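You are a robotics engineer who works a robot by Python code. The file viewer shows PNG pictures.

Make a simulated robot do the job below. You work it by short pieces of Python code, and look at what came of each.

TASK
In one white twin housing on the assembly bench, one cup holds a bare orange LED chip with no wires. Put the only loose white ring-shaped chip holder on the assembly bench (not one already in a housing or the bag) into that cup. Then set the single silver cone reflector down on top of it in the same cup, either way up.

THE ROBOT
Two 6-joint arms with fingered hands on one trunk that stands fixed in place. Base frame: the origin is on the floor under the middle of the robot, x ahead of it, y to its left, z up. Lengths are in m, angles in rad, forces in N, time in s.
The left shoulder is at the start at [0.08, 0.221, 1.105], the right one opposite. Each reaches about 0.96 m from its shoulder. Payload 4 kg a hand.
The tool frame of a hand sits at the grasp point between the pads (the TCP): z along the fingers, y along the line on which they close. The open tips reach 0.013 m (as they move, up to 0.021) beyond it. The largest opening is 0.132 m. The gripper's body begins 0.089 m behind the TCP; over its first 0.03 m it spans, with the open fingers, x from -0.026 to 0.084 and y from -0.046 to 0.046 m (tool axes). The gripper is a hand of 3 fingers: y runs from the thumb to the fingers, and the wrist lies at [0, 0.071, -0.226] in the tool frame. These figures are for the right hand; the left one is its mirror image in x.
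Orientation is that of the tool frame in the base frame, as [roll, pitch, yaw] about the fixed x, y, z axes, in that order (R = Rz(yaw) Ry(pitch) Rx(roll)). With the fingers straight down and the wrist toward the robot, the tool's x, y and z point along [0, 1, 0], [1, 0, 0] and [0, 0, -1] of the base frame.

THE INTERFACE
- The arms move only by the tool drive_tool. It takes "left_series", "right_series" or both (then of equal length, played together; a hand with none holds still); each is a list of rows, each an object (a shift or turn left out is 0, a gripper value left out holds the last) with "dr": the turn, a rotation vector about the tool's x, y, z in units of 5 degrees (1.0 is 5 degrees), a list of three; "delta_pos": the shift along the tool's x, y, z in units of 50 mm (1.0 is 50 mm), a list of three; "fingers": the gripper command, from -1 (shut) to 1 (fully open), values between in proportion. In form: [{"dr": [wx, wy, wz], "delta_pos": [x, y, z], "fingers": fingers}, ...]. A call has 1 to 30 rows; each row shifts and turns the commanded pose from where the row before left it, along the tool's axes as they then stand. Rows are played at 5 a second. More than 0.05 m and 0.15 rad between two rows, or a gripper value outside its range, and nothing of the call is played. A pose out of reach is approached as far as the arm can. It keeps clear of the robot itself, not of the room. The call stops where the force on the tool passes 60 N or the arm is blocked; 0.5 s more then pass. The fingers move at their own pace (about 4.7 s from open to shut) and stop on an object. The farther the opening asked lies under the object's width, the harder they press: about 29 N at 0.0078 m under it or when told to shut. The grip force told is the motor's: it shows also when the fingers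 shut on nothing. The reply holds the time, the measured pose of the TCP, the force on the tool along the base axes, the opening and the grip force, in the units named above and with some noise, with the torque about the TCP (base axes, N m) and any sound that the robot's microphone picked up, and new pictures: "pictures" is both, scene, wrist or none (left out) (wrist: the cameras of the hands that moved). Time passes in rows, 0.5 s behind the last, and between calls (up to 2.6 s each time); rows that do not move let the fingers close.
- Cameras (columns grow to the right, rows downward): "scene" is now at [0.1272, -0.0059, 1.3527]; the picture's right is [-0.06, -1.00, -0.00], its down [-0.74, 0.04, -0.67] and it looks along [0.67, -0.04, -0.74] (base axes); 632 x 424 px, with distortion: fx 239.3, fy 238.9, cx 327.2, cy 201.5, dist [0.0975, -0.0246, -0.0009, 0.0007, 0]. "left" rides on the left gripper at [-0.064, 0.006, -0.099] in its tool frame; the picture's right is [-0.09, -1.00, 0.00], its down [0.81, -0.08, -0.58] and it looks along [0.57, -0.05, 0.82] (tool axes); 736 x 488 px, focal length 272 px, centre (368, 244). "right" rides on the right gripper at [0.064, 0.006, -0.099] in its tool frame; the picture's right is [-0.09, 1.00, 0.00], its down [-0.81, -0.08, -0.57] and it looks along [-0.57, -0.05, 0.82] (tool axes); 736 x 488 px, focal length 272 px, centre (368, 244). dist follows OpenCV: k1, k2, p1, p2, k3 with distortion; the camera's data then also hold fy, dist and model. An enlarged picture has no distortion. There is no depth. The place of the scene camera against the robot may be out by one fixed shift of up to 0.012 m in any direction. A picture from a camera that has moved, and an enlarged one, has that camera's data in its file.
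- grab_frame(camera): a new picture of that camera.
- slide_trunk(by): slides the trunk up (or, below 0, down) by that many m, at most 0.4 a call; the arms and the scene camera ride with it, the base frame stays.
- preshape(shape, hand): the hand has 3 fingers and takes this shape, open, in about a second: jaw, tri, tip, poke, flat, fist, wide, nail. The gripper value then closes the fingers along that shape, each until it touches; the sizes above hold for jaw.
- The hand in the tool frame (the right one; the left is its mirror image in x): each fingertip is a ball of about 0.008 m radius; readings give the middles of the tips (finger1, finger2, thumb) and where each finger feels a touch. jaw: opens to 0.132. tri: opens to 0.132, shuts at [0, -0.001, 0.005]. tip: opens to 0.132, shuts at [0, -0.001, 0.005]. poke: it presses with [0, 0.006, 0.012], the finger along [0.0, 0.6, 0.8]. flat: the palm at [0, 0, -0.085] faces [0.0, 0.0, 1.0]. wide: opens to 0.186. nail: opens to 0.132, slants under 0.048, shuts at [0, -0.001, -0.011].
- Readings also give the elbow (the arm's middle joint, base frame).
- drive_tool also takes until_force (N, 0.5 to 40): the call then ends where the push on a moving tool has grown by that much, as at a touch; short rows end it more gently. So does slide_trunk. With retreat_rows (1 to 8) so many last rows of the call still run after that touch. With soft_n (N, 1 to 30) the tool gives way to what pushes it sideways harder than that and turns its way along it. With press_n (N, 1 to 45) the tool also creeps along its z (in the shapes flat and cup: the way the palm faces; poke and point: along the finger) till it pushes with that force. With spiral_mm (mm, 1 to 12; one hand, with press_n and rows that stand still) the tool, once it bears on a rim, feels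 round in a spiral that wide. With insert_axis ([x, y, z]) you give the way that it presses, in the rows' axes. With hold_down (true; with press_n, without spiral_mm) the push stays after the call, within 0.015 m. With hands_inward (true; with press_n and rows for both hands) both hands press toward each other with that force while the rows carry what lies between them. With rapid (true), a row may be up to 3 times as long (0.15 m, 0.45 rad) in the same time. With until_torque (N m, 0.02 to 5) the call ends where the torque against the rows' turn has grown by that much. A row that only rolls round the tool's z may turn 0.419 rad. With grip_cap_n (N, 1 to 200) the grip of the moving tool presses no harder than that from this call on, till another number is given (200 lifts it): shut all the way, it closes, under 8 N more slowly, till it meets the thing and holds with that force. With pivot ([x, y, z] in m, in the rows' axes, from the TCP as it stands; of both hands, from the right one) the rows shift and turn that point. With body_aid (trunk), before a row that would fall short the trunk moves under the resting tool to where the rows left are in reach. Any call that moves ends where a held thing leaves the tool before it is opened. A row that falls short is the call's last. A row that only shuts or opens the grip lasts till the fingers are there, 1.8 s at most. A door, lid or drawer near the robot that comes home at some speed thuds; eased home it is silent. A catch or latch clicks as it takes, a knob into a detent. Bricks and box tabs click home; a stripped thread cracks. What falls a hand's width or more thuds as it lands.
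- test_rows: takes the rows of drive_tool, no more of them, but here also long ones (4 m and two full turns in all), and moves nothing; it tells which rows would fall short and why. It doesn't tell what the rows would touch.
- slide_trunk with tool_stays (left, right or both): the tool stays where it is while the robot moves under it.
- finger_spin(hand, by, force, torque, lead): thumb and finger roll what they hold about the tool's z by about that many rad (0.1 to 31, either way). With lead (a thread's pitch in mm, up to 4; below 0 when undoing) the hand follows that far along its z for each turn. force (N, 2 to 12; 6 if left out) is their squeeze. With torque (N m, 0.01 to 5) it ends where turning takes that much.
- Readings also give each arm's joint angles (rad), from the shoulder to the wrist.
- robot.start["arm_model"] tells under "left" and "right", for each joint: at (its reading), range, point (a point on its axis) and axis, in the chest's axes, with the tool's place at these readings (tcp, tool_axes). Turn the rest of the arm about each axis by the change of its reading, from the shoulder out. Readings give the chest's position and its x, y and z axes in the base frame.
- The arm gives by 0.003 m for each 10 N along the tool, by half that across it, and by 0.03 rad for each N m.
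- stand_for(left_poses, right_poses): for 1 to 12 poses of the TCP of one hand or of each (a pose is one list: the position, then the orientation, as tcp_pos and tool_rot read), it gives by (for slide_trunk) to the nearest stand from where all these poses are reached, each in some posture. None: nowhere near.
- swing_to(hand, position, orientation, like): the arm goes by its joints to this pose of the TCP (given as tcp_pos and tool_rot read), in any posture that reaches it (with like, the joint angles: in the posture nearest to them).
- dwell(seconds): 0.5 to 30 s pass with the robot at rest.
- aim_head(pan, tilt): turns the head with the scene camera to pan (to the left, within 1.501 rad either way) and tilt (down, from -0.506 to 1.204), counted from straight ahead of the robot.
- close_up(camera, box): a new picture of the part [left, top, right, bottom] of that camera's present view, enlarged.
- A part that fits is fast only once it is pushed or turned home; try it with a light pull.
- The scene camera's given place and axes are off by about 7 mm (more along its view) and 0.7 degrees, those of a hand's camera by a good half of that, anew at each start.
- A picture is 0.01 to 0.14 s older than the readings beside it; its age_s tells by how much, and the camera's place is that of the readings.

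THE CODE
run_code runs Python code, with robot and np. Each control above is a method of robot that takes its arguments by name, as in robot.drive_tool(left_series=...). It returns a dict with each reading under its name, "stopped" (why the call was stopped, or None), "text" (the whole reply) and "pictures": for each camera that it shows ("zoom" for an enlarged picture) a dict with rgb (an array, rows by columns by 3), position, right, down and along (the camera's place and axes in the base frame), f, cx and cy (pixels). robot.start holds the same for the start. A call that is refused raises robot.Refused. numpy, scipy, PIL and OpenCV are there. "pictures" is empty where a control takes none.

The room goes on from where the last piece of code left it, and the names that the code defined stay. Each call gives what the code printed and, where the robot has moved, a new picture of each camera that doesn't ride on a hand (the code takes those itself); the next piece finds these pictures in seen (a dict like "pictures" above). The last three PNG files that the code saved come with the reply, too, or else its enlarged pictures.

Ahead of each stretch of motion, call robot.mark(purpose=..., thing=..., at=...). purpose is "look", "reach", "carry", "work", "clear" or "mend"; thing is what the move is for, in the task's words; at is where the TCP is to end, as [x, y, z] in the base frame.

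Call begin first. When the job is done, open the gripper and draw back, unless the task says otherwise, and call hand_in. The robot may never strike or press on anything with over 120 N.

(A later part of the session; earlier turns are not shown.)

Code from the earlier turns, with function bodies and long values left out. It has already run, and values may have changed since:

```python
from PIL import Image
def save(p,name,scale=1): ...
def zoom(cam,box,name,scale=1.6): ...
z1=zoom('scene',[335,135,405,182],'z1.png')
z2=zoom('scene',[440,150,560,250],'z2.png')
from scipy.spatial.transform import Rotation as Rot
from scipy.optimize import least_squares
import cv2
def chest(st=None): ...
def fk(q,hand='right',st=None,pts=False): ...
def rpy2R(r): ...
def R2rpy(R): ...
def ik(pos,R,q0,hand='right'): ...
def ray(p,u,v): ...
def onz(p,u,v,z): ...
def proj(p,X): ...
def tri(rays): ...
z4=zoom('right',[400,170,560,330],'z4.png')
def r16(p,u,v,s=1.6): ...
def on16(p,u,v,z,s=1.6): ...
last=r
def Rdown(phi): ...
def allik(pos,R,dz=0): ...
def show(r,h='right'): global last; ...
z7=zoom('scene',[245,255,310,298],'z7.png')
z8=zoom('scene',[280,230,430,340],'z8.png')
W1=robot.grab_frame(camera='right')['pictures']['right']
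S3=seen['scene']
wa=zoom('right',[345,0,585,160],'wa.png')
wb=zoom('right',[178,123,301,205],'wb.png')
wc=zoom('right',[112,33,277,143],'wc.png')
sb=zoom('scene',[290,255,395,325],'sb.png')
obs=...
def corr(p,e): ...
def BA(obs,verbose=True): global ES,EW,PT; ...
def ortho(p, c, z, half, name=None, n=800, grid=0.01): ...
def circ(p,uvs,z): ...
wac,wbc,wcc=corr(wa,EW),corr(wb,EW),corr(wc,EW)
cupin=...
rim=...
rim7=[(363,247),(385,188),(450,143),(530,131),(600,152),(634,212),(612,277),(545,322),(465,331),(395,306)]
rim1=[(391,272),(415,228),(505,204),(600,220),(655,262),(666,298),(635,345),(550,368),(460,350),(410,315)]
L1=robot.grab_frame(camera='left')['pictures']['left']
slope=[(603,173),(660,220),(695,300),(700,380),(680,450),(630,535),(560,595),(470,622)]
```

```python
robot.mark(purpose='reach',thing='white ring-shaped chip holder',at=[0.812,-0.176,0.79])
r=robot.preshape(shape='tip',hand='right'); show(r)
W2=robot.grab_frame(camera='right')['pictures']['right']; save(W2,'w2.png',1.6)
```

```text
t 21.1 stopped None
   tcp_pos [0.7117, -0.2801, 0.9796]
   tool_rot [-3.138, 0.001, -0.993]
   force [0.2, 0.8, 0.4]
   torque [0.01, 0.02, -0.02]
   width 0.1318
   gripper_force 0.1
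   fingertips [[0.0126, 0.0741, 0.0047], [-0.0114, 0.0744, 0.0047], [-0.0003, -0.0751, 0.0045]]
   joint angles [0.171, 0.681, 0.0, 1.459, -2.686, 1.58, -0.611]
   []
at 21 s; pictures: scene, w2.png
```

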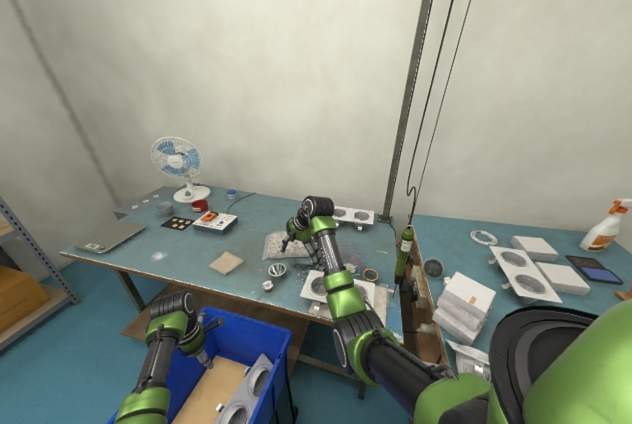

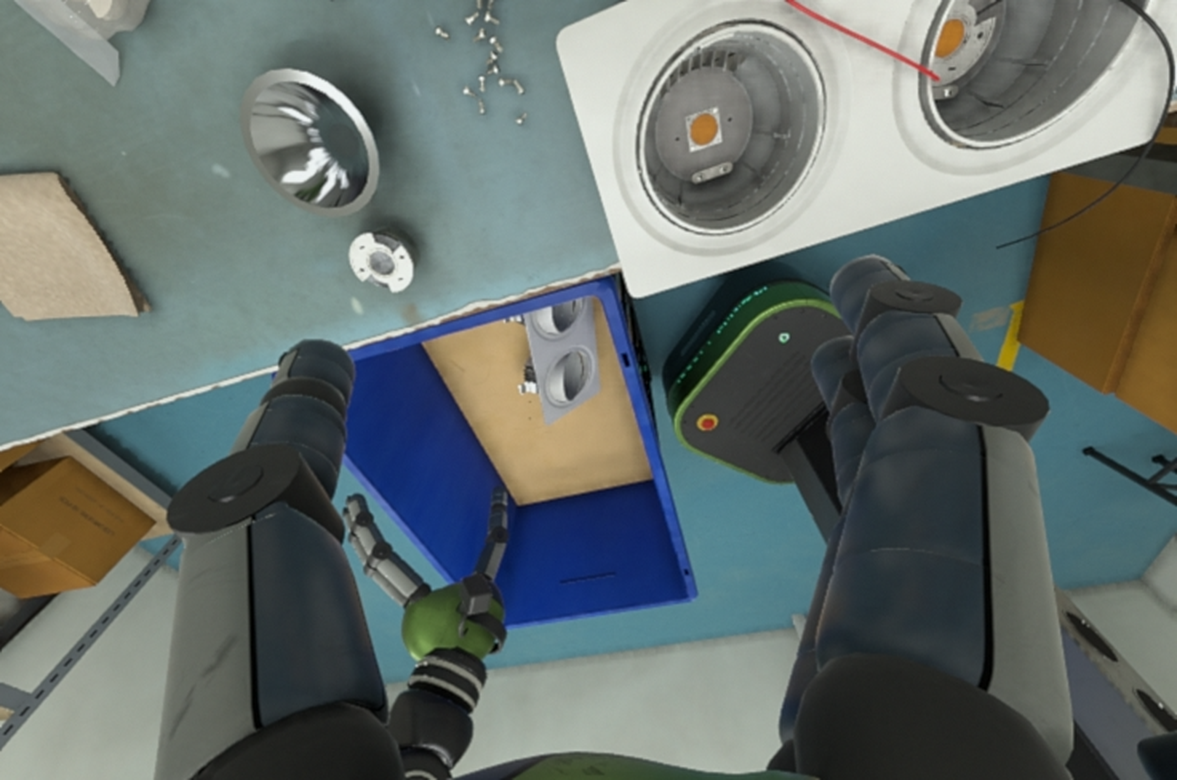

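```python
from scipy.spatial.transform import Slerp
def cur(h='right'): return np.array(last[h+'_tcp_pos']),rpy2R(last[h+'_tool_rot'])
def fing(w): return float(np.clip(w/0.132*2-1,-1,1))
def rows_from(poses,p0,R0,ws=None):
    rows=[]
    for i,(p,R) in enumerate(poses):
        row={'delta_pos':(R0.T@(p-p0)/0.05).tolist(),'dr':(Rot.from_matrix(R0.T@R).as_rotvec()/np.radians(5)).tolist()}
        if ws is not None and ws[i] is not None: row['fingers']=fing(ws[i])
        rows.append(row); p0,R0=p,R
    return rows
def line(p1,R1,n,w=None,ease=True,start=None):
    p0,R0=start or cur(); p1=np.array(p1,float)
    if R1 is None: R1=R0
    sl=Slerp([0,1],Rot.from_matrix([R0,R1])); s=np.arange(1,n+1)/n
    if ease: s=s*s*(3-2*s)
    return rows_from([(p0+(p1-p0)*t,sl(min(t,1)).as_matrix()) for t in s],p0,R0,[w]*n)
CMD=(np.array([0.71,-0.28,0.98]),Rdown(213))
tgt=np.array([0.805,-0.18,0.985])
rows=line(tgt,Rdown(208),14,w=0.050)
print(robot.test_rows(right_series=rows)['text'])
robot.mark(purpose='reach',thing='white ring-shaped chip holder',at=tgt.tolist())
r=robot.drive_tool(right_series=rows,pictures='wrist'); show(r)
W3=r['pictures']['right']; save(W3,'w3.png',1.6)
uv=proj(S3,tgt+[0,0,0.04])[0]; hc=zoom('scene',[int(uv[0]-36),int(uv[1]-28),int(uv[0]+36),int(uv[1]+28)],'hc.png')
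```

```text
every row is in reach
right fingertips at the last pose, as now bent (base frame): [[0.744, -0.225, 0.98], [0.733, -0.204, 0.98], [0.87, -0.145, 0.981]]
t 24.5 stopped None
   tcp_pos [0.804, -0.1787, 0.9846]
   tool_rot [3.134, 0.0, -1.085]
   force [0.3, 0.1, 1.2]
   torque [-0.02, 0.0, 0.01]
   width 0.0501
   gripper_force 0.0
   fingertips [[0.0127, 0.033, 0.0046], [-0.0121, 0.033, 0.005], [0.0001, -0.0342, 0.0035]]
   joint angles [-0.016, 0.934, 0.0, 0.993, -2.838, 1.299, -0.457]
   ["right joints allow a turn about the tool's z of: [0.0, -0.873]"]
at 24 s; pictures: scene, w3.png, hc.png
```

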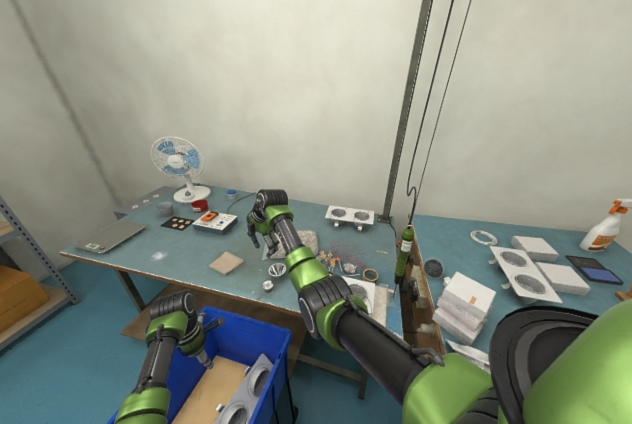

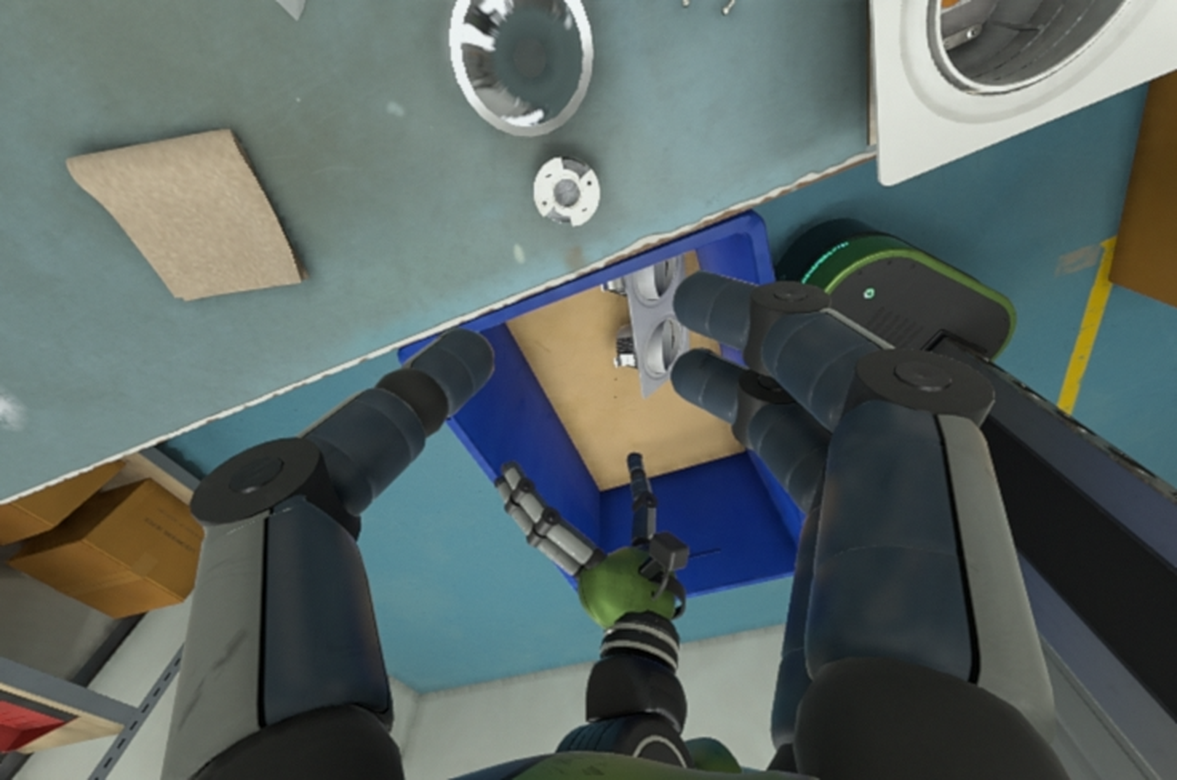

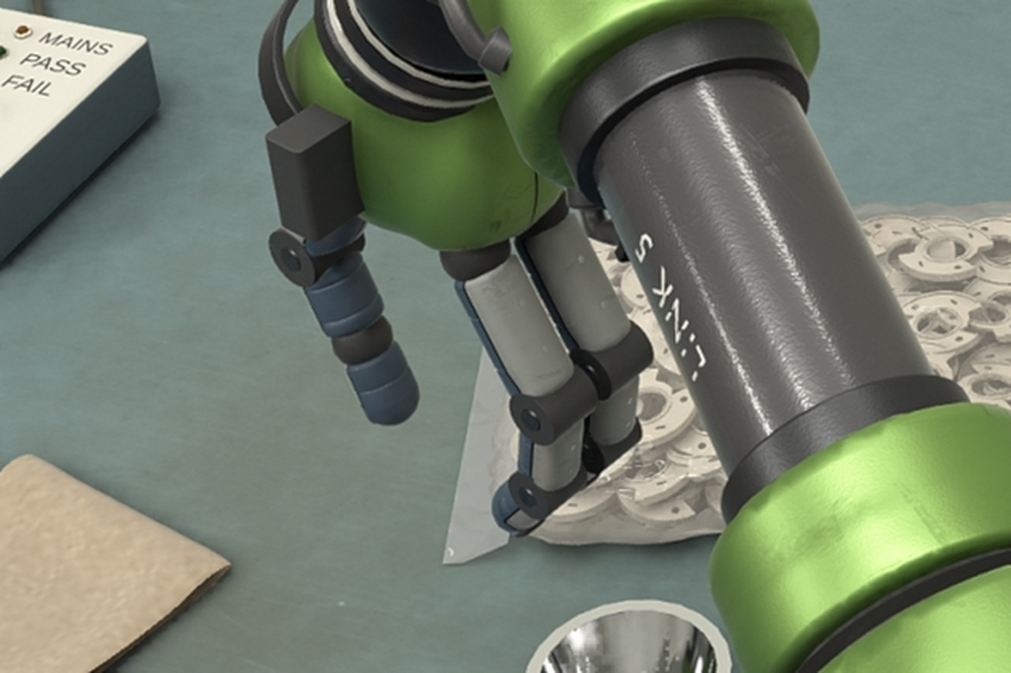

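```python
def toolpt(p,st,u,v,x,s=1.6):
    o,d=r16(corr(p,EW),u,v,s); P=np.array(st['right_tcp_pos']);R=rpy2R(st['right_tool_rot'])
    o=R.T@(o-P); d=R.T@d; return o+d*(x-o[0])/d[0]
st3=last
for n,u,v,x in [('f1tip',703,303,0.0125),('f2tip',697,375,-0.012),('thtip',465,357,0),('dip',790,294,0.0225),('pip',922,376,0.0235),('thball',412,398,0),('thj',257,474,0.0115)]:
    print(n,toolpt(W3,st3,u,v,x))
st2={'right_tcp_pos':[0.7117,-0.2801,0.9796],'right_tool_rot':[-3.138,0.001,-0.993]}
for n,u,v,x in [('f1tip',868,287,0.0125),('thtip',318,368,0),('dip',913,295,0.0225),('pip',970,386,0.0235),('thj',234,483,0.0115)]:
    print('open',n,toolpt(W2,st2,u,v,x))
we=zoom('right',[293,78,416,160],'we.png')
wf=zoom('right',[250,0,400,100],'wf.png')
wg=zoom('right',[530,0,710,120],'wg.png')
```

```text
f1tip [ 0.0125  0.0304 -0.0024]
f2tip [-0.012   0.0313  0.0027]
thtip [ 0.     -0.0326  0.0028]
dip [ 0.0225  0.0417 -0.0227]
pip [ 0.0235  0.0472 -0.0528]
thball [ 0.     -0.0417 -0.0149]
thj [ 0.0115 -0.0523 -0.0497]
open f1tip [ 0.0125  0.0709 -0.0038]
open thtip [ 0.     -0.0718  0.0014]
open dip [ 0.0225  0.0625 -0.0297]
open pip [ 0.0235  0.0524 -0.0575]
open thj [ 0.0115 -0.0523 -0.0529]
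at 24 s; pictures: we.png, wf.png, wg.png
```

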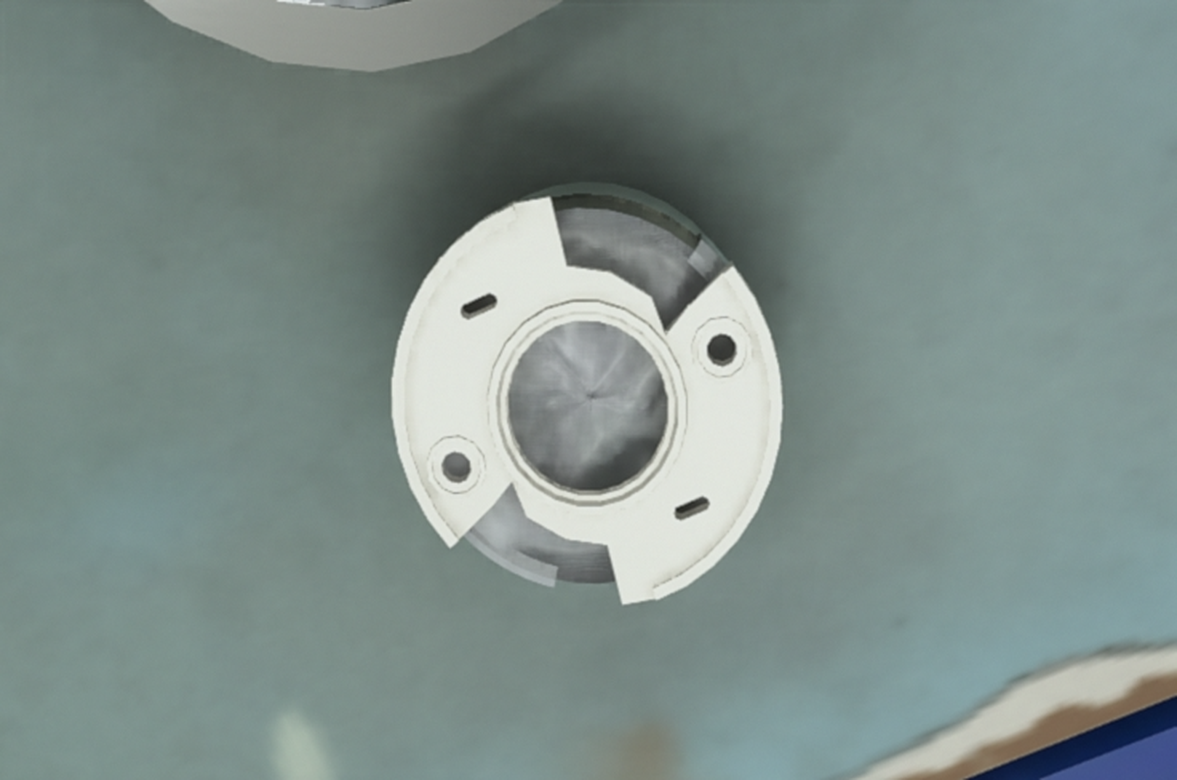

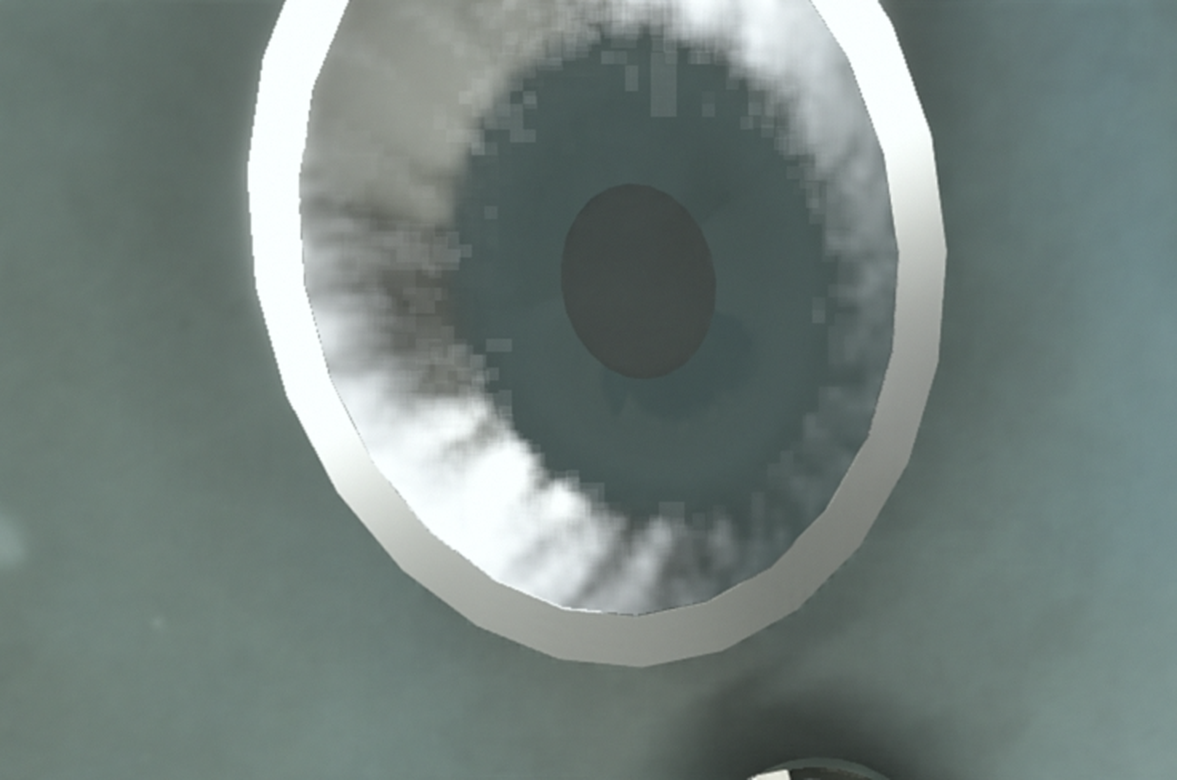

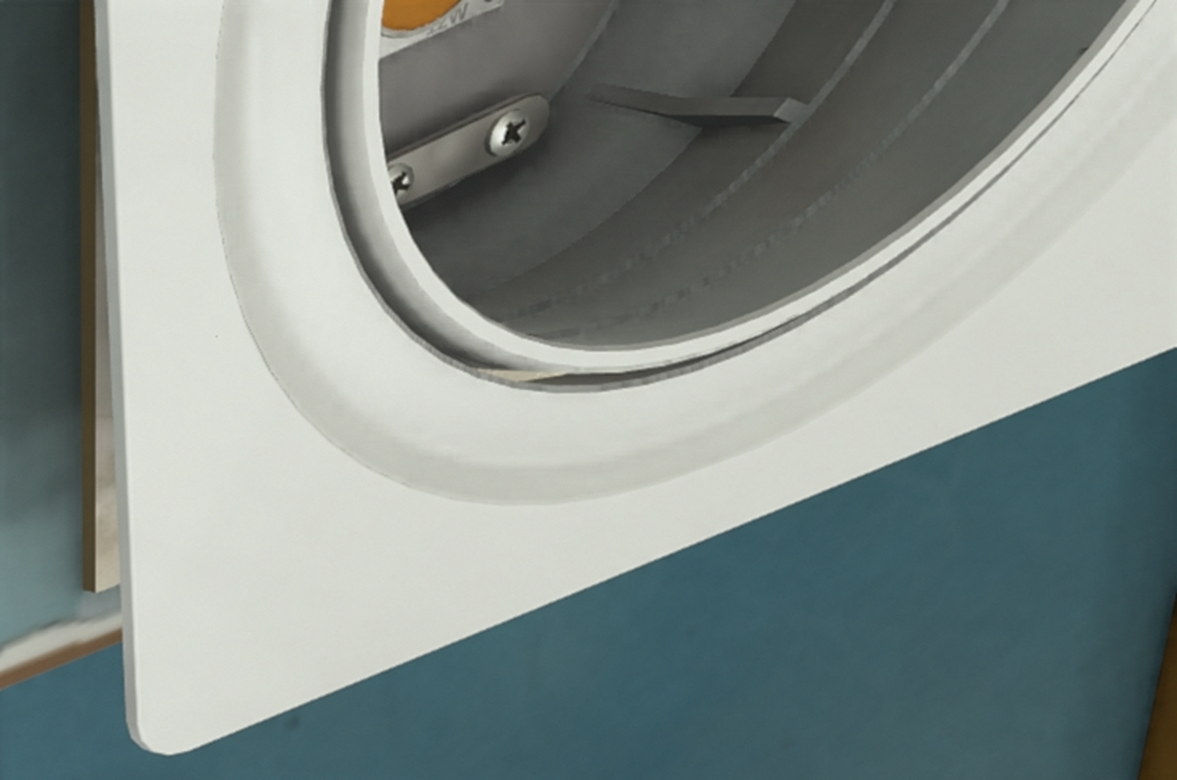

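```python
for n,p,u,v in [('ring',we,588,406),('h1',we,456,466),('h2',we,721,349),('sl1',we,479,305),('sl2',we,692,507),('tiny',wf,157,622),('spot',W3,298,100),('spot3',W3,396,108),('spot2',W3,519,253),('bagc',W3,298,20),('plateNL',wg,145,748)]:
    obs[n].append(('w',p,u,v))
obs['rb']=[('w',wc,737,391),('w',wf,638,281)]
obs['clampscrew']=[('w',wa,530,517),('w',wg,513,131)]
obs['chipc']=[('w',wa,524,434),('w',wg,500,8)]
BA(obs)
wcc=corr(wc,EW);wfc=corr(wf,EW);wac=corr(wa,EW);wgc=corr(wg,EW)
rimf=[(262,60),(247,175),(256,290),(286,395),(340,495),(405,571),(478,626),(560,659),(642,666),(722,650),(798,608),(860,545),(907,465),(938,360),(946,252),(932,135),(893,25)]
for z in (0.797,0.80,0.803,0.806): print(z,circ(wcc,rim,z),circ(wfc,rimf,z))
cuping=[(383,10),(378,90),(388,175),(425,255),(480,312),(550,345),(630,350),(720,332),(820,290),(950,200),(1060,95),(1125,10)]
for z in (0.836,0.84,0.844): print(z,circ(wac,cupin,z),circ(wgc,cuping,z))
for dz in (-0.12,-0.14,-0.16,-0.18):
  for phi in (203,207):
    print(phi,dz,'ring',[q.round(2).tolist() for q in allik([0.812,-0.176,0.79],Rdown(phi),dz) if q[5]>0],'refl',[q.round(2).tolist() for q in allik([0.858,-0.232,0.803],Rdown(phi),dz) if q[5]>0],'cup',[q.round(2).tolist() for q in allik([0.664,-0.344,0.92],Rdown(phi),dz) if q[5]>0])
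  q=[q for q in allik([0.664,-0.344,0.84],Rdown(207),dz) if q[5]>0][0]; print('   elbow at cup',fk(q,pts=True)[2][3]+[0,0,dz])
```

```text
cost 15.756656082574962 ES [ 0.0005  0.0066 -0.0039  0.0036  0.0167 -0.0128] EW [-0.0011  0.0011  0.0006 -0.0114  0.0106  0.0022]
ring [ 0.8144 -0.176   0.7836] [0.0011 0.001  0.003 ]
h1 [ 0.8255 -0.1647  0.7838] [0.0011 0.001  0.0031]
h2 [ 0.8032 -0.1867  0.784 ] [0.0011 0.001  0.003 ]
sl1 [ 0.8285 -0.1808  0.7838] [0.0011 0.001  0.0031]
sl2 [ 0.8001 -0.1708  0.7841] [0.0011 0.001  0.003 ]
spot2 [ 0.8314 -0.1174  0.7567] [0.0011 0.0011 0.0031]
spot3 [ 0.9305 -0.1753  0.7562] [0.0012 0.0011 0.0033]
tiny [ 0.9078 -0.1737  0.7563] [0.0012 0.0011 0.0034]
spot [ 0.9874 -0.1566  0.7551] [0.0013 0.0011 0.0035]
pad1 [ 0.6765 -0.3451  0.7828] [0.0011 0.001  0.0032]
pad2 [ 0.6662 -0.355   0.7867] [0.0011 0.001  0.0032]
washer [ 0.5948 -0.6213  0.7635] [0.0042 0.0049 0.006 ]
strip [ 0.5126 -0.5593  0.7665] [0.0037 0.005  0.0066]
drvtip [ 0.5148 -0.5675  0.8072] [0.0036 0.005  0.006 ]
bagc [ 0.9879 -0.1975  0.7567] [0.0013 0.0011 0.0035]
plateNL [ 0.6647 -0.2543  0.8364] [0.0012 0.0011 0.0028]
plateFL [ 0.7561 -0.3427  0.837 ] [0.0013 0.0011 0.0033]
rb [ 0.8604 -0.2323  0.7572] [0.0011 0.001  0.0034]
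clampscrew [ 0.6429 -0.334   0.7871] [0.0015 0.001  0.0034]
chipc [ 0.6505 -0.3451  0.7792] [0.0015 0.001  0.0035]
0.797 (array([ 0.8611, -0.2316,  0.037 ]), np.float64(0.000347881564323832)) (array([ 0.8606, -0.2321,  0.0371]), np.float64(7.718423450930878e-05))
0.8 (array([ 0.8598, -0.2327,  0.0367]), np.float64(0.0003441942454892738)) (array([ 0.8603, -0.2321,  0.0367]), np.float64(7.63783432098375e-05))
0.803 (array([ 0.8586, -0.2338,  0.0363]), np.float64(0.00034050692668143034)) (array([ 0.86  , -0.2322,  0.0363]), np.float64(7.557245191030376e-05))
0.806 (array([ 0.8573, -0.2349,  0.0359]), np.float64(0.00033681960783424336)) (array([ 0.8597, -0.2322,  0.0359]), np.float64(7.476656060651649e-05))
0.836 (array([ 0.6641, -0.3453,  0.0419]), np.float64(0.0006651577322491636)) (array([ 0.6625, -0.3463,  0.042 ]), np.float64(0.00045544622873176094))
0.84 (array([ 0.6653, -0.3452,  0.0412]), np.float64(0.000654255124663515)) (array([ 0.6652, -0.3445,  0.0414]), np.float64(0.00044810993475843247))
0.844 (array([ 0.6666, -0.345 ,  0.0405]), np.float64(0.0006433525170860821)) (array([ 0.6679, -0.3427,  0.0407]), np.float64(0.0004407736411238608))
203 -0.12 ring [] refl [] cup [[0.28, 0.69, 0.0, 1.65, -2.72, 1.74, -0.48]]
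207 -0.12 ring [[-0.02, 0.94, 0.0, 0.76, -2.82, 1.07, -0.52]] refl [] cup [[0.29, 0.69, 0.0, 1.64, -2.67, 1.76, -0.53]]
   elbow at cup [ 0.3076 -0.2886  0.9086]
203 -0.14 ring [] refl [] cup [[0.28, 0.72, 0.0, 1.66, -2.71, 1.78, -0.46]]
207 -0.14 ring [[-0.02, 0.94, 0.0, 0.81, -2.83, 1.13, -0.5]] refl [] cup [[0.29, 0.73, 0.0, 1.64, -2.67, 1.8, -0.52]]
   elbow at cup [ 0.3148 -0.2907  0.8948]
203 -0.16 ring [] refl [] cup [[0.28, 0.75, 0.0, 1.66, -2.71, 1.82, -0.45]]
207 -0.16 ring [[-0.02, 0.95, 0.0, 0.85, -2.83, 1.17, -0.48]] refl [] cup [[0.29, 0.76, 0.0, 1.65, -2.66, 1.83, -0.5]]
   elbow at cup [ 0.3224 -0.293   0.8817]
203 -0.18 ring [] refl [[0.05, 1.31, 0.0, 0.21, -2.78, 0.91, -0.59]] cup [[0.28, 0.79, 0.0, 1.66, -2.7, 1.85, -0.43]]
207 -0.18 ring [[-0.02, 0.96, 0.0, 0.89, -2.84, 1.22, -0.46]] refl [] cup [[0.29, 0.8, 0.0, 1.65, -2.66, 1.87, -0.48]]
   elbow at cup [ 0.3302 -0.2953  0.8693]
at 24 s; pictures: none, as the robot has not moved
```

```python
def Rt(phi,tilt,az=0):
    ax=np.array([np.sin(np.radians(az)),-np.cos(np.radians(az)),0])
    return Rot.from_rotvec(ax*np.radians(tilt)).as_matrix()@Rdown(phi)
print(Rt(200,4)[:,2])
for phi,t in ((198,0),(198,2),(198,4),(205,4),(205,6)):
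    poses=[[0.8144,-0.176,0.787]+R2rpy(Rdown(208)).tolist(),[0.8603,-0.2322,0.802]+R2rpy(Rt(phi,t)).tolist(),[0.665,-0.345,0.91]+R2rpy(Rdown(205)).tolist()]
    r=robot.stand_for(right_poses=poses); print(phi,t,r['text'],[q.round(2).tolist() for q in allik([0.8603,-0.2322,0.802],Rt(phi,t),-0.16) if q[5]>0])
```

```text
[ 0.0698  0.     -0.9976]
198 0 by: None []
198 2 by: None [[0.05, 1.2, 0.0, 0.38, -2.85, 0.9, -0.47]]
198 4 by: None [[0.05, 1.12, 0.0, 0.54, -2.85, 0.94, -0.45]]
205 4 by: None [[0.06, 1.15, 0.0, 0.47, -2.75, 0.95, -0.62]]
205 6 by: None [[0.06, 1.09, 0.0, 0.59, -2.76, 0.97, -0.61]]
at 24 s; pictures: scene
```

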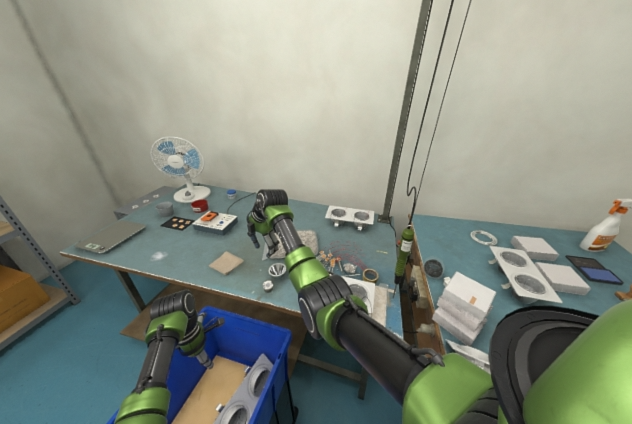

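```python
def sf(p,R): return robot.stand_for(right_poses=[list(p)+R2rpy(R).tolist()])['text']
for phi in (208,212): print('ring',phi,sf([0.8144,-0.176,0.787],Rdown(phi)))
for z in (0.84,0.91): print('cup',z,sf([0.665,-0.345,z],Rdown(208)))
for phi,t in ((198,2),(200,4),(205,4),(205,6),(205,8),(205,10),(205,14)): print('refl',phi,t,sf([0.8603,-0.2322,0.802],Rt(phi,t)))
for z in (0.84,0.87,0.89,0.91):
    print(z,robot.stand_for(right_poses=[[0.8144,-0.176,0.787]+R2rpy(Rdown(208)).tolist(),[0.665,-0.345,z]+R2rpy(Rdown(208)).tolist()])['text'])
```

```text
ring 208 by: -0.3
ring 212 by: -0.3
cup 0.84 by: -0.1
cup 0.91 by: 0.0
refl 198 2 by: None
refl 200 4 by: None
refl 205 4 by: None
refl 205 6 by: None
refl 205 8 by: None
refl 205 10 by: -0.3
refl 205 14 by: -0.3
0.84 by: -0.3
0.87 by: -0.3
0.89 by: -0.3
0.91 by: -0.3
at 24 s; pictures: scene
```

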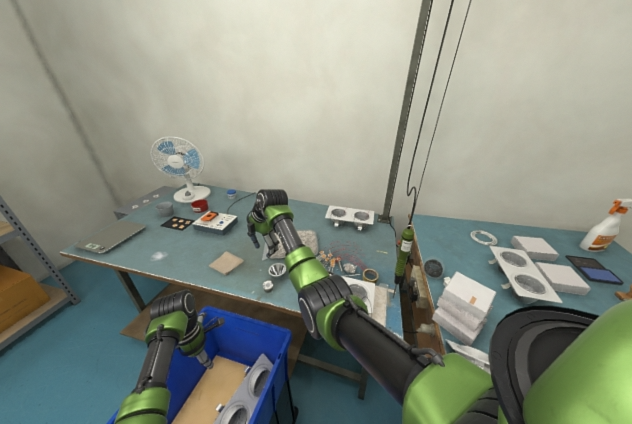

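```python
def tr(p,R): return robot.test_rows(right_series=line(p,R,6,ease=False))['text'].split('\nright fingertips')[0]
dz=0.16
print('ring',tr([0.8144,-0.176,0.787+dz],Rdown(208)))
for z in (0.84,0.91): print('cup',z,tr([0.665,-0.345,z+dz],Rdown(208)))
for phi,t in ((200,2),(200,4),(205,4),(205,6),(205,8),(205,10)): print('refl',phi,t,tr([0.8603,-0.2322,0.802+dz],Rt(phi,t)))
```

```text
ring every row is in reach
cup 0.84 every row is in reach
cup 0.91 every row is in reach
refl 200 2 every row is in reach
refl 200 4 every row is in reach
refl 205 4 every row is in reach
refl 205 6 every row is in reach
refl 205 8 every row is in reach
refl 205 10 every row is in reach
at 24 s; pictures: scene
```

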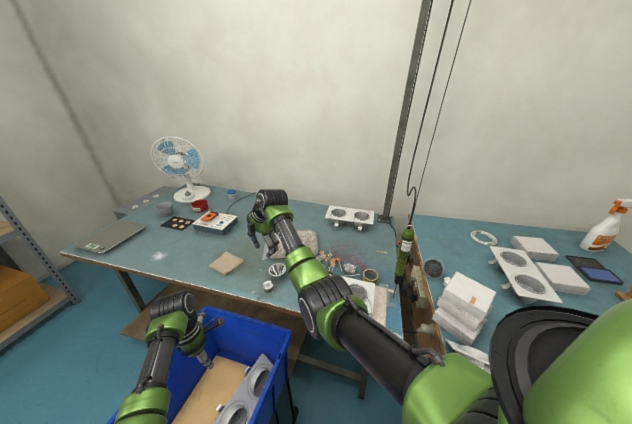

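```python
robot.mark(purpose='reach',thing='white ring-shaped chip holder',at=[0.804,-0.179,0.825])
r=robot.slide_trunk(by=-0.16); show(r); print(r['left_tcp_pos'],r['left_force'],r['chest position'])
st4=last
W4=robot.grab_frame(camera='right')['pictures']['right']; save(W4,'w4.png',1.6)
uv=proj(corr(W4,EW),PT['ring'])[0]; print(uv)
wh=zoom('right',[int(uv[0]-90),int(uv[1]-60),int(uv[0]+90),int(uv[1]+60)],'wh.png')
S4=robot.grab_frame(camera='scene')['pictures']['scene']
def szoom(X,name,h=33):
    S=robot.grab_frame(camera='scene')['pictures']['scene']
    uv=proj(corr(S,ES),np.array(X))[0]; return zoom('scene',[int(uv[0]-h),int(uv[1]-h*2/3),int(uv[0]+h),int(uv[1]+h*2/3)],name)
sd=szoom(PT['ring']+[0,0,0.02],'sd.png')
```

```text
t 27.1 stopped None
   tcp_pos [0.8043, -0.1785, 0.8252]
   tool_rot [3.136, 0.0, -1.086]
   force [0.2, -0.5, -1.0]
   torque [-0.02, 0.04, -0.01]
   width 0.0501
   gripper_force 0.1
   fingertips [[0.0127, 0.033, 0.0046], [-0.0121, 0.033, 0.005], [0.0001, -0.0342, 0.0035]]
   joint angles [-0.014, 0.934, 0.0, 0.988, -2.836, 1.293, -0.459]
   []
[0.7079, 0.0606, 0.6214] [0.2, -0.4, 0.3] [0.0042, -0.001, 1.1646]
[346.4581 184.7491]
at 27 s; pictures: scene, w4.png, wh.png, sd.png
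```

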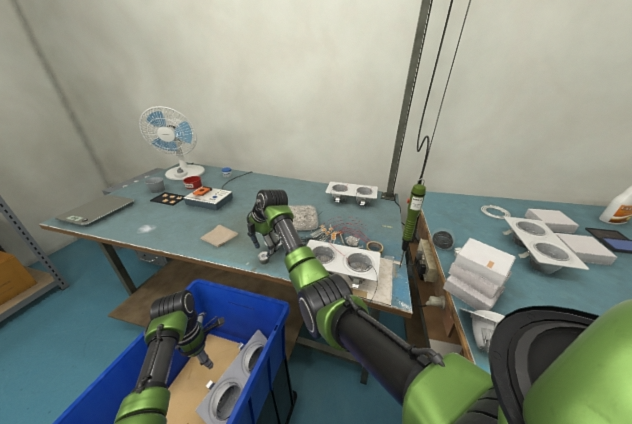

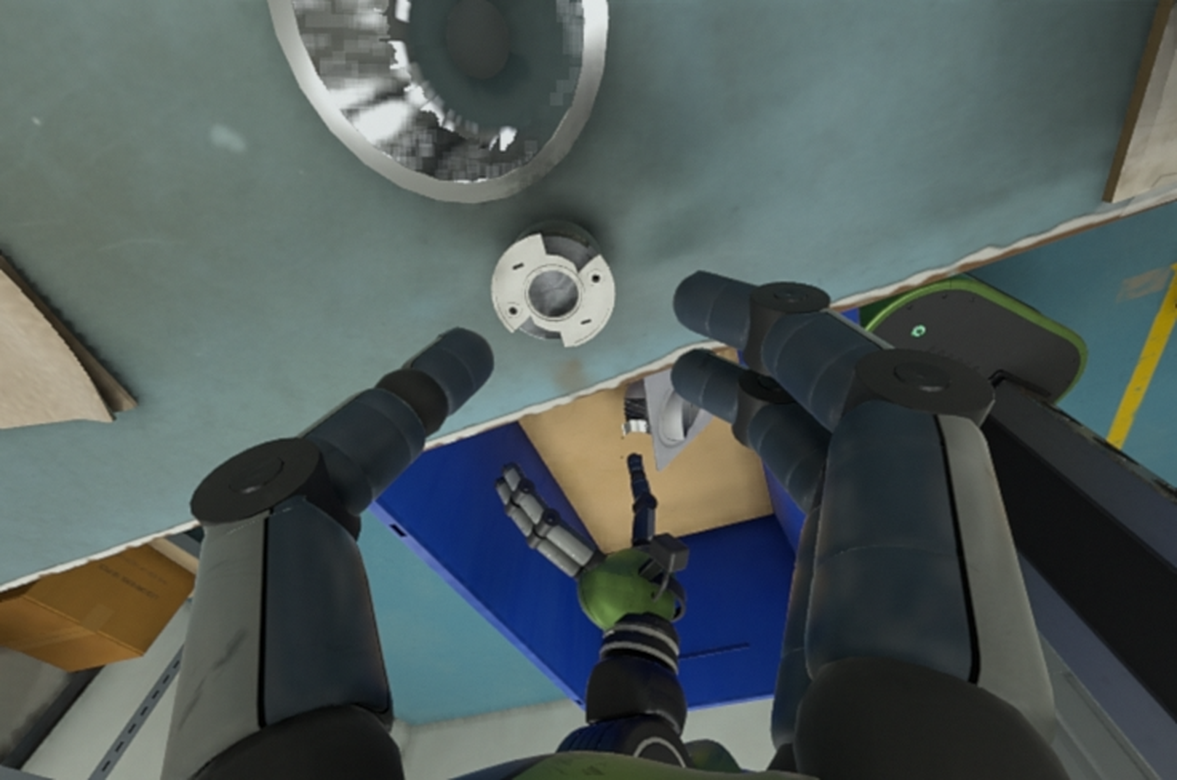

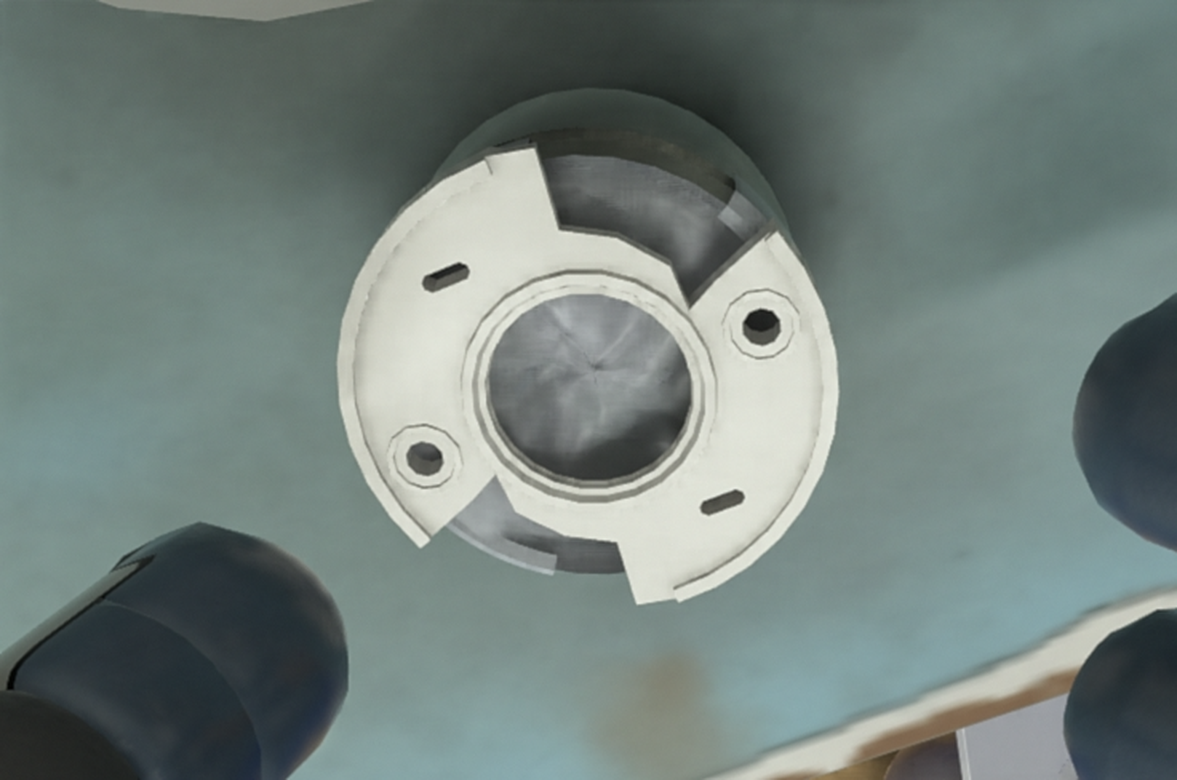

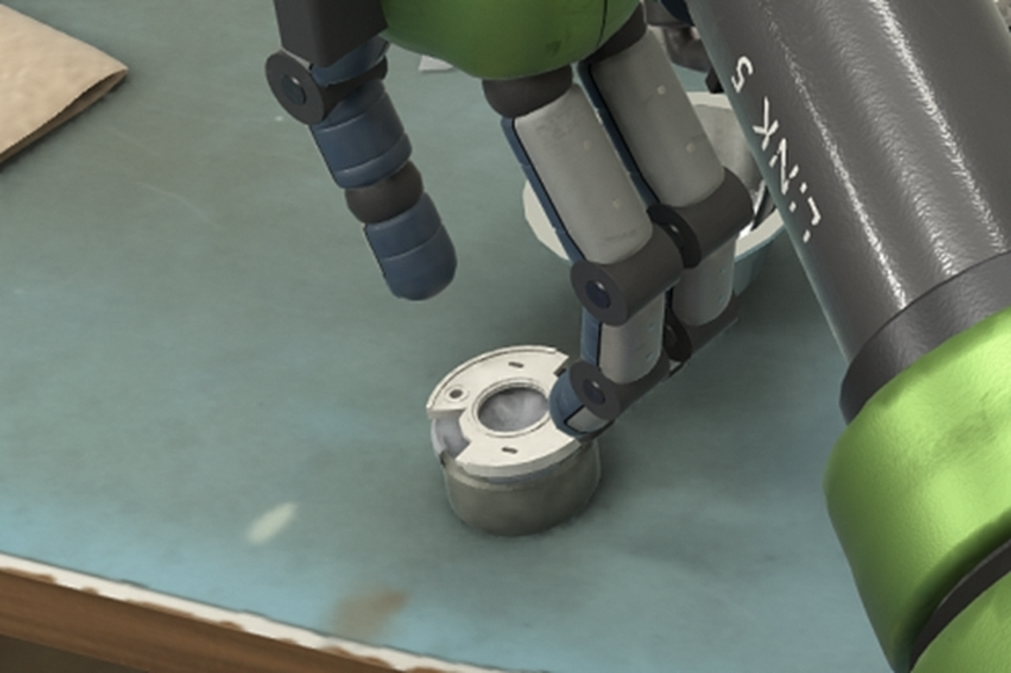

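```python
for n,c,p,u,v in [('h1','w',wh,424,458),('h2','w',wh,762,326),('sl1','w',wh,446,276),('sl2','w',wh,722,502),('spot','w',W4,36,121),('spot3','w',W4,227,138),('rb','w',W4,479,37),
   ('h1','s',sd,456,393),('sl1','s',sd,516,365),('sl2','s',sd,510,450),('spot2','s',sd,271,523),('spot','s',sd,223,119)]:
    obs[n].append((c,p,u,v))
def tips(st):
    return np.array(st['right_tcp_pos'])+np.array(st['right_fingertips'])@rpy2R(st['right_tool_rot']).T
T=tips(st4)
sil=[('w',wh,T[2],[(270,545),(320,585),(345,640),(345,690)],1),('w',wh,T[0],[(1150,308),(1100,355),(1075,415),(1085,475),(1130,530)],0),('w',wh,T[1],[(1140,615),(1090,655),(1065,715),(1072,760)],0),
     ('s',sd,T[2],[(420,300),(445,289),(456,265)],1),('s',sd,T[0],[(550,405),(560,428),(553,387)],0)]
def BA2(obs):
    global ES,EW,PT
    names=list(obs)
    X0=[tri([r16(p,u,v) for c,p,u,v in obs[n]])[0] for n in names]
    def f(x):
        es,ew=x[:6],x[6:12]; out=[es[:3]/0.008,es[3:]/0.009,ew[:3]/0.003,ew[3:]/0.006,(x[-2:]-0.0085)/0.0004]
        for i,n in enumerate(names):
            X=x[12+3*i:15+3*i]
            for c,p,u,v in obs[n]:
                o,d=r16(corr(p,es if c=='s' else ew),u,v); L=np.linalg.norm(X-o)
                out.append(np.cross(X-o,d)/np.hypot(0.0005,0.0015*L))
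        for c,p,X,uvs,k in sil:
            for u,v in uvs:
                o,d=r16(corr(p,es if c=='s' else ew),u,v)
                out.append([(np.linalg.norm(np.cross(X-o,d))-x[-2+k])/(0.0004 if c=='w' else 0.001)])
        return np.concatenate(out)
    s=least_squares(f,np.r_[np.zeros(12),np.ravel(X0),0.0085,0.0085])
    ES,EW=s.x[:6],s.x[6:12]; PT={n:s.x[12+3*i:15+3*i] for i,n in enumerate(names)}
    C=np.sqrt(np.diag(np.linalg.inv(s.jac.T@s.jac)))
    print('cost',s.cost,'ES',ES,'EW',EW,'r',s.x[-2:],s.fun[-19:])
    for i,n in enumerate(names): print(n,PT[n],C[12+3*i:15+3*i])
BA2(obs)
whc=corr(wh,EW)
zt=np.mean([PT[n][2] for n in ('h1','h2','sl1','sl2')]); print(zt)
print('outer',circ(whc,[(337,375),(352,290),(400,212),(484,158),(358,462),(420,547),(778,232),(822,305),(839,390),(822,470),(770,545),(680,601)],zt+0.0007))
for z in (zt-0.003,zt-0.004): print('pot top',circ(whc,[(548,157),(640,160),(720,197),(447,526),(500,559),(555,574),(620,573)],z))
print('pot base',circ(whc,[(440,170),(480,125),(540,95),(600,88),(680,107),(750,160),(780,210)],PT['spot3'][2]))
```

```text
cost 304.4741179433095 ES [ 0.0204 -0.0023  0.0043 -0.0003  0.0015 -0.0086] EW [-0.0017  0.0025 -0.0037 -0.0046  0.0149  0.0024] r [0.0086 0.0087] [ 2.2303 -0.3078 -2.5419 -3.667  -0.6192 -1.7233 -1.7466 -2.1122 -1.6751  1.2304 -0.5264 -1.5186 -2.3566 -0.9833  4.6664  8.3917  9.6847 10.0858
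  8.2057]
ring [ 0.815  -0.18    0.7887] [0.0006 0.0007 0.0015]
h1 [ 0.8262 -0.1691  0.7901] [0.0005 0.0006 0.0013]
h2 [ 0.8042 -0.1903  0.7888] [0.0005 0.0006 0.0014]
sl1 [ 0.8293 -0.1849  0.7899] [0.0005 0.0006 0.0013]
sl2 [ 0.8011 -0.1751  0.7902] [0.0005 0.0006 0.0012]
spot2 [ 0.8315 -0.1228  0.7633] [0.0007 0.0007 0.0015]
spot3 [ 0.931  -0.1788  0.7616] [0.001  0.0007 0.0018]
tiny [ 0.908  -0.1775  0.7616] [0.001  0.0009 0.0024]
spot [ 0.989  -0.1589  0.7592] [0.0013 0.0008 0.0017]
pad1 [ 0.6781 -0.3486  0.7899] [0.0008 0.0007 0.0024]
pad2 [ 0.668  -0.3585  0.7938] [0.0008 0.0008 0.0024]
washer [ 0.6152 -0.6418  0.741 ] [0.0049 0.0058 0.007 ]
strip [ 0.528  -0.5752  0.748 ] [0.0044 0.0061 0.0078]
drvtip [ 0.5308 -0.5851  0.7888] [0.0042 0.0059 0.0069]
bagc [ 0.9888 -0.2006  0.7602] [0.0014 0.0008 0.0022]
plateNL [ 0.6664 -0.258   0.8424] [0.0007 0.0006 0.0014]
plateFL [ 0.757  -0.3456  0.8446] [0.0008 0.0007 0.0029]
rb [ 0.8615 -0.2358  0.7617] [0.0007 0.0006 0.0026]
clampscrew [ 0.6447 -0.3373  0.7934] [0.0013 0.0008 0.0027]
chipc [ 0.6523 -0.3484  0.7856] [0.0013 0.0008 0.0027]
0.7897651954584091
outer (array([ 0.8158, -0.1792,  0.0208]), np.float64(9.596443917187641e-05))
pot top (array([ 0.816, -0.179,  0.019]), np.float64(0.0002585090691088199))
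pot top (array([ 0.8159, -0.1786,  0.0191]), np.float64(0.00026031406520093947))
pot base (array([ 0.8154, -0.1782,  0.0186]), np.float64(7.503222008889074e-05))
at 27 s; pictures: none, as the robot has not moved
```

```python
BA(obs)
for n in ('h1','sl2','spot'):
    print(n,[ (c,np.round(proj(corr(p,ES if c=='s' else EW),PT[n])[0]*1.6-[u,v],1).tolist()) for c,p,u,v in obs[n]])
def overlay(p,E,Xs,name,rad=0.008,s=1.6):
    im=np.array(Image.fromarray(p['rgb'].astype(np.uint8)).resize((int(p['rgb'].shape[1]*s),int(p['rgb'].shape[0]*s)),Image.LANCZOS))
    for pc,col in ((corr(p,E),(255,0,0)),(p,(255,255,0))):
      for X in Xs:
        d=X-pc['position']; d/=np.linalg.norm(d); a=np.cross(d,[0,1,0.3]); a/=np.linalg.norm(a); b=np.cross(d,a)
        t=np.linspace(0,2*np.pi,40); uv=(proj(pc,X+rad*(np.outer(np.cos(t),a)+np.outer(np.sin(t),b)))+.5)*s-.5
        cv2.polylines(im,[uv.round().astype(np.int32)],True,col,1)
    Image.fromarray(im).save(name)
wi=zoom('right',[245,120,515,300],'wi.png')
overlay(wi,EW,T,'ov1.png'); overlay(sd,ES,T,'ov2.png')
```

```text
cost 89.5828510290851 ES [-0.0025  0.0073 -0.0057  0.0057  0.0194 -0.0136] EW [ 0.0008  0.0056 -0.0006 -0.0067  0.0082  0.0003]
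ring [ 0.8129 -0.1751  0.7871] [0.0009 0.0009 0.0028]
h1 [ 0.8238 -0.164   0.7879] [0.0009 0.0009 0.0028]
h2 [ 0.8016 -0.1859  0.7877] [0.0009 0.0009 0.0028]
sl1 [ 0.8269 -0.18    0.7878] [0.0009 0.0009 0.0028]
sl2 [ 0.7985 -0.1701  0.7882] [0.0009 0.0009 0.0027]
spot2 [ 0.8299 -0.1169  0.7606] [0.0009 0.0009 0.0028]
spot3 [ 0.9292 -0.1745  0.7605] [0.001  0.0009 0.003 ]
tiny [ 0.9063 -0.1729  0.7603] [0.001  0.001  0.0032]
spot [ 0.9883 -0.1542  0.7574] [0.0011 0.001  0.003 ]
pad1 [ 0.675  -0.3442  0.7866] [0.0009 0.0009 0.003 ]
pad2 [ 0.6648 -0.354   0.7904] [0.0009 0.0009 0.003 ]
washer [ 0.5947 -0.6214  0.7652] [0.004  0.0047 0.0059]
strip [ 0.5122 -0.5587  0.7689] [0.0035 0.0048 0.0064]
drvtip [ 0.5142 -0.5667  0.8098] [0.0035 0.0048 0.0059]
bagc [ 0.9866 -0.1966  0.7608] [0.0012 0.001  0.0032]
plateNL [ 0.6631 -0.2532  0.8396] [0.0009 0.0009 0.0027]
plateFL [ 0.7543 -0.3416  0.8408] [0.001  0.0009 0.0032]
rb [ 0.8588 -0.2319  0.762 ] [0.0009 0.0009 0.0032]
clampscrew [ 0.6412 -0.3331  0.7897] [0.0013 0.0009 0.0033]
chipc [ 0.6488 -0.3442  0.7818] [0.0012 0.0009 0.0033]
h1 [('s', [1.3, -1.8]), ('s', [-3.1, -0.8]), ('w', [-2.0, -0.6]), ('w', [2.9, -1.1]), ('w', [-0.9, -1.3]), ('s', [-3.2, 3.1])]
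sl2 [('s', [-0.3, -2.1]), ('s', [-3.0, -1.2]), ('w', [-1.7, -0.3]), ('w', [3.8, -1.7]), ('w', [-1.2, -1.6]), ('s', [-3.0, 2.8])]
spot [('s', [-7.8, -2.3]), ('s', [-11.4, -0.4]), ('w', [-1.5, -0.5]), ('w', [-2.5, 0.4]), ('w', [3.5, 1.9]), ('s', [44.9, 2.5])]
at 27 s; pictures: wi.png, ov1.png, ov2.png
```

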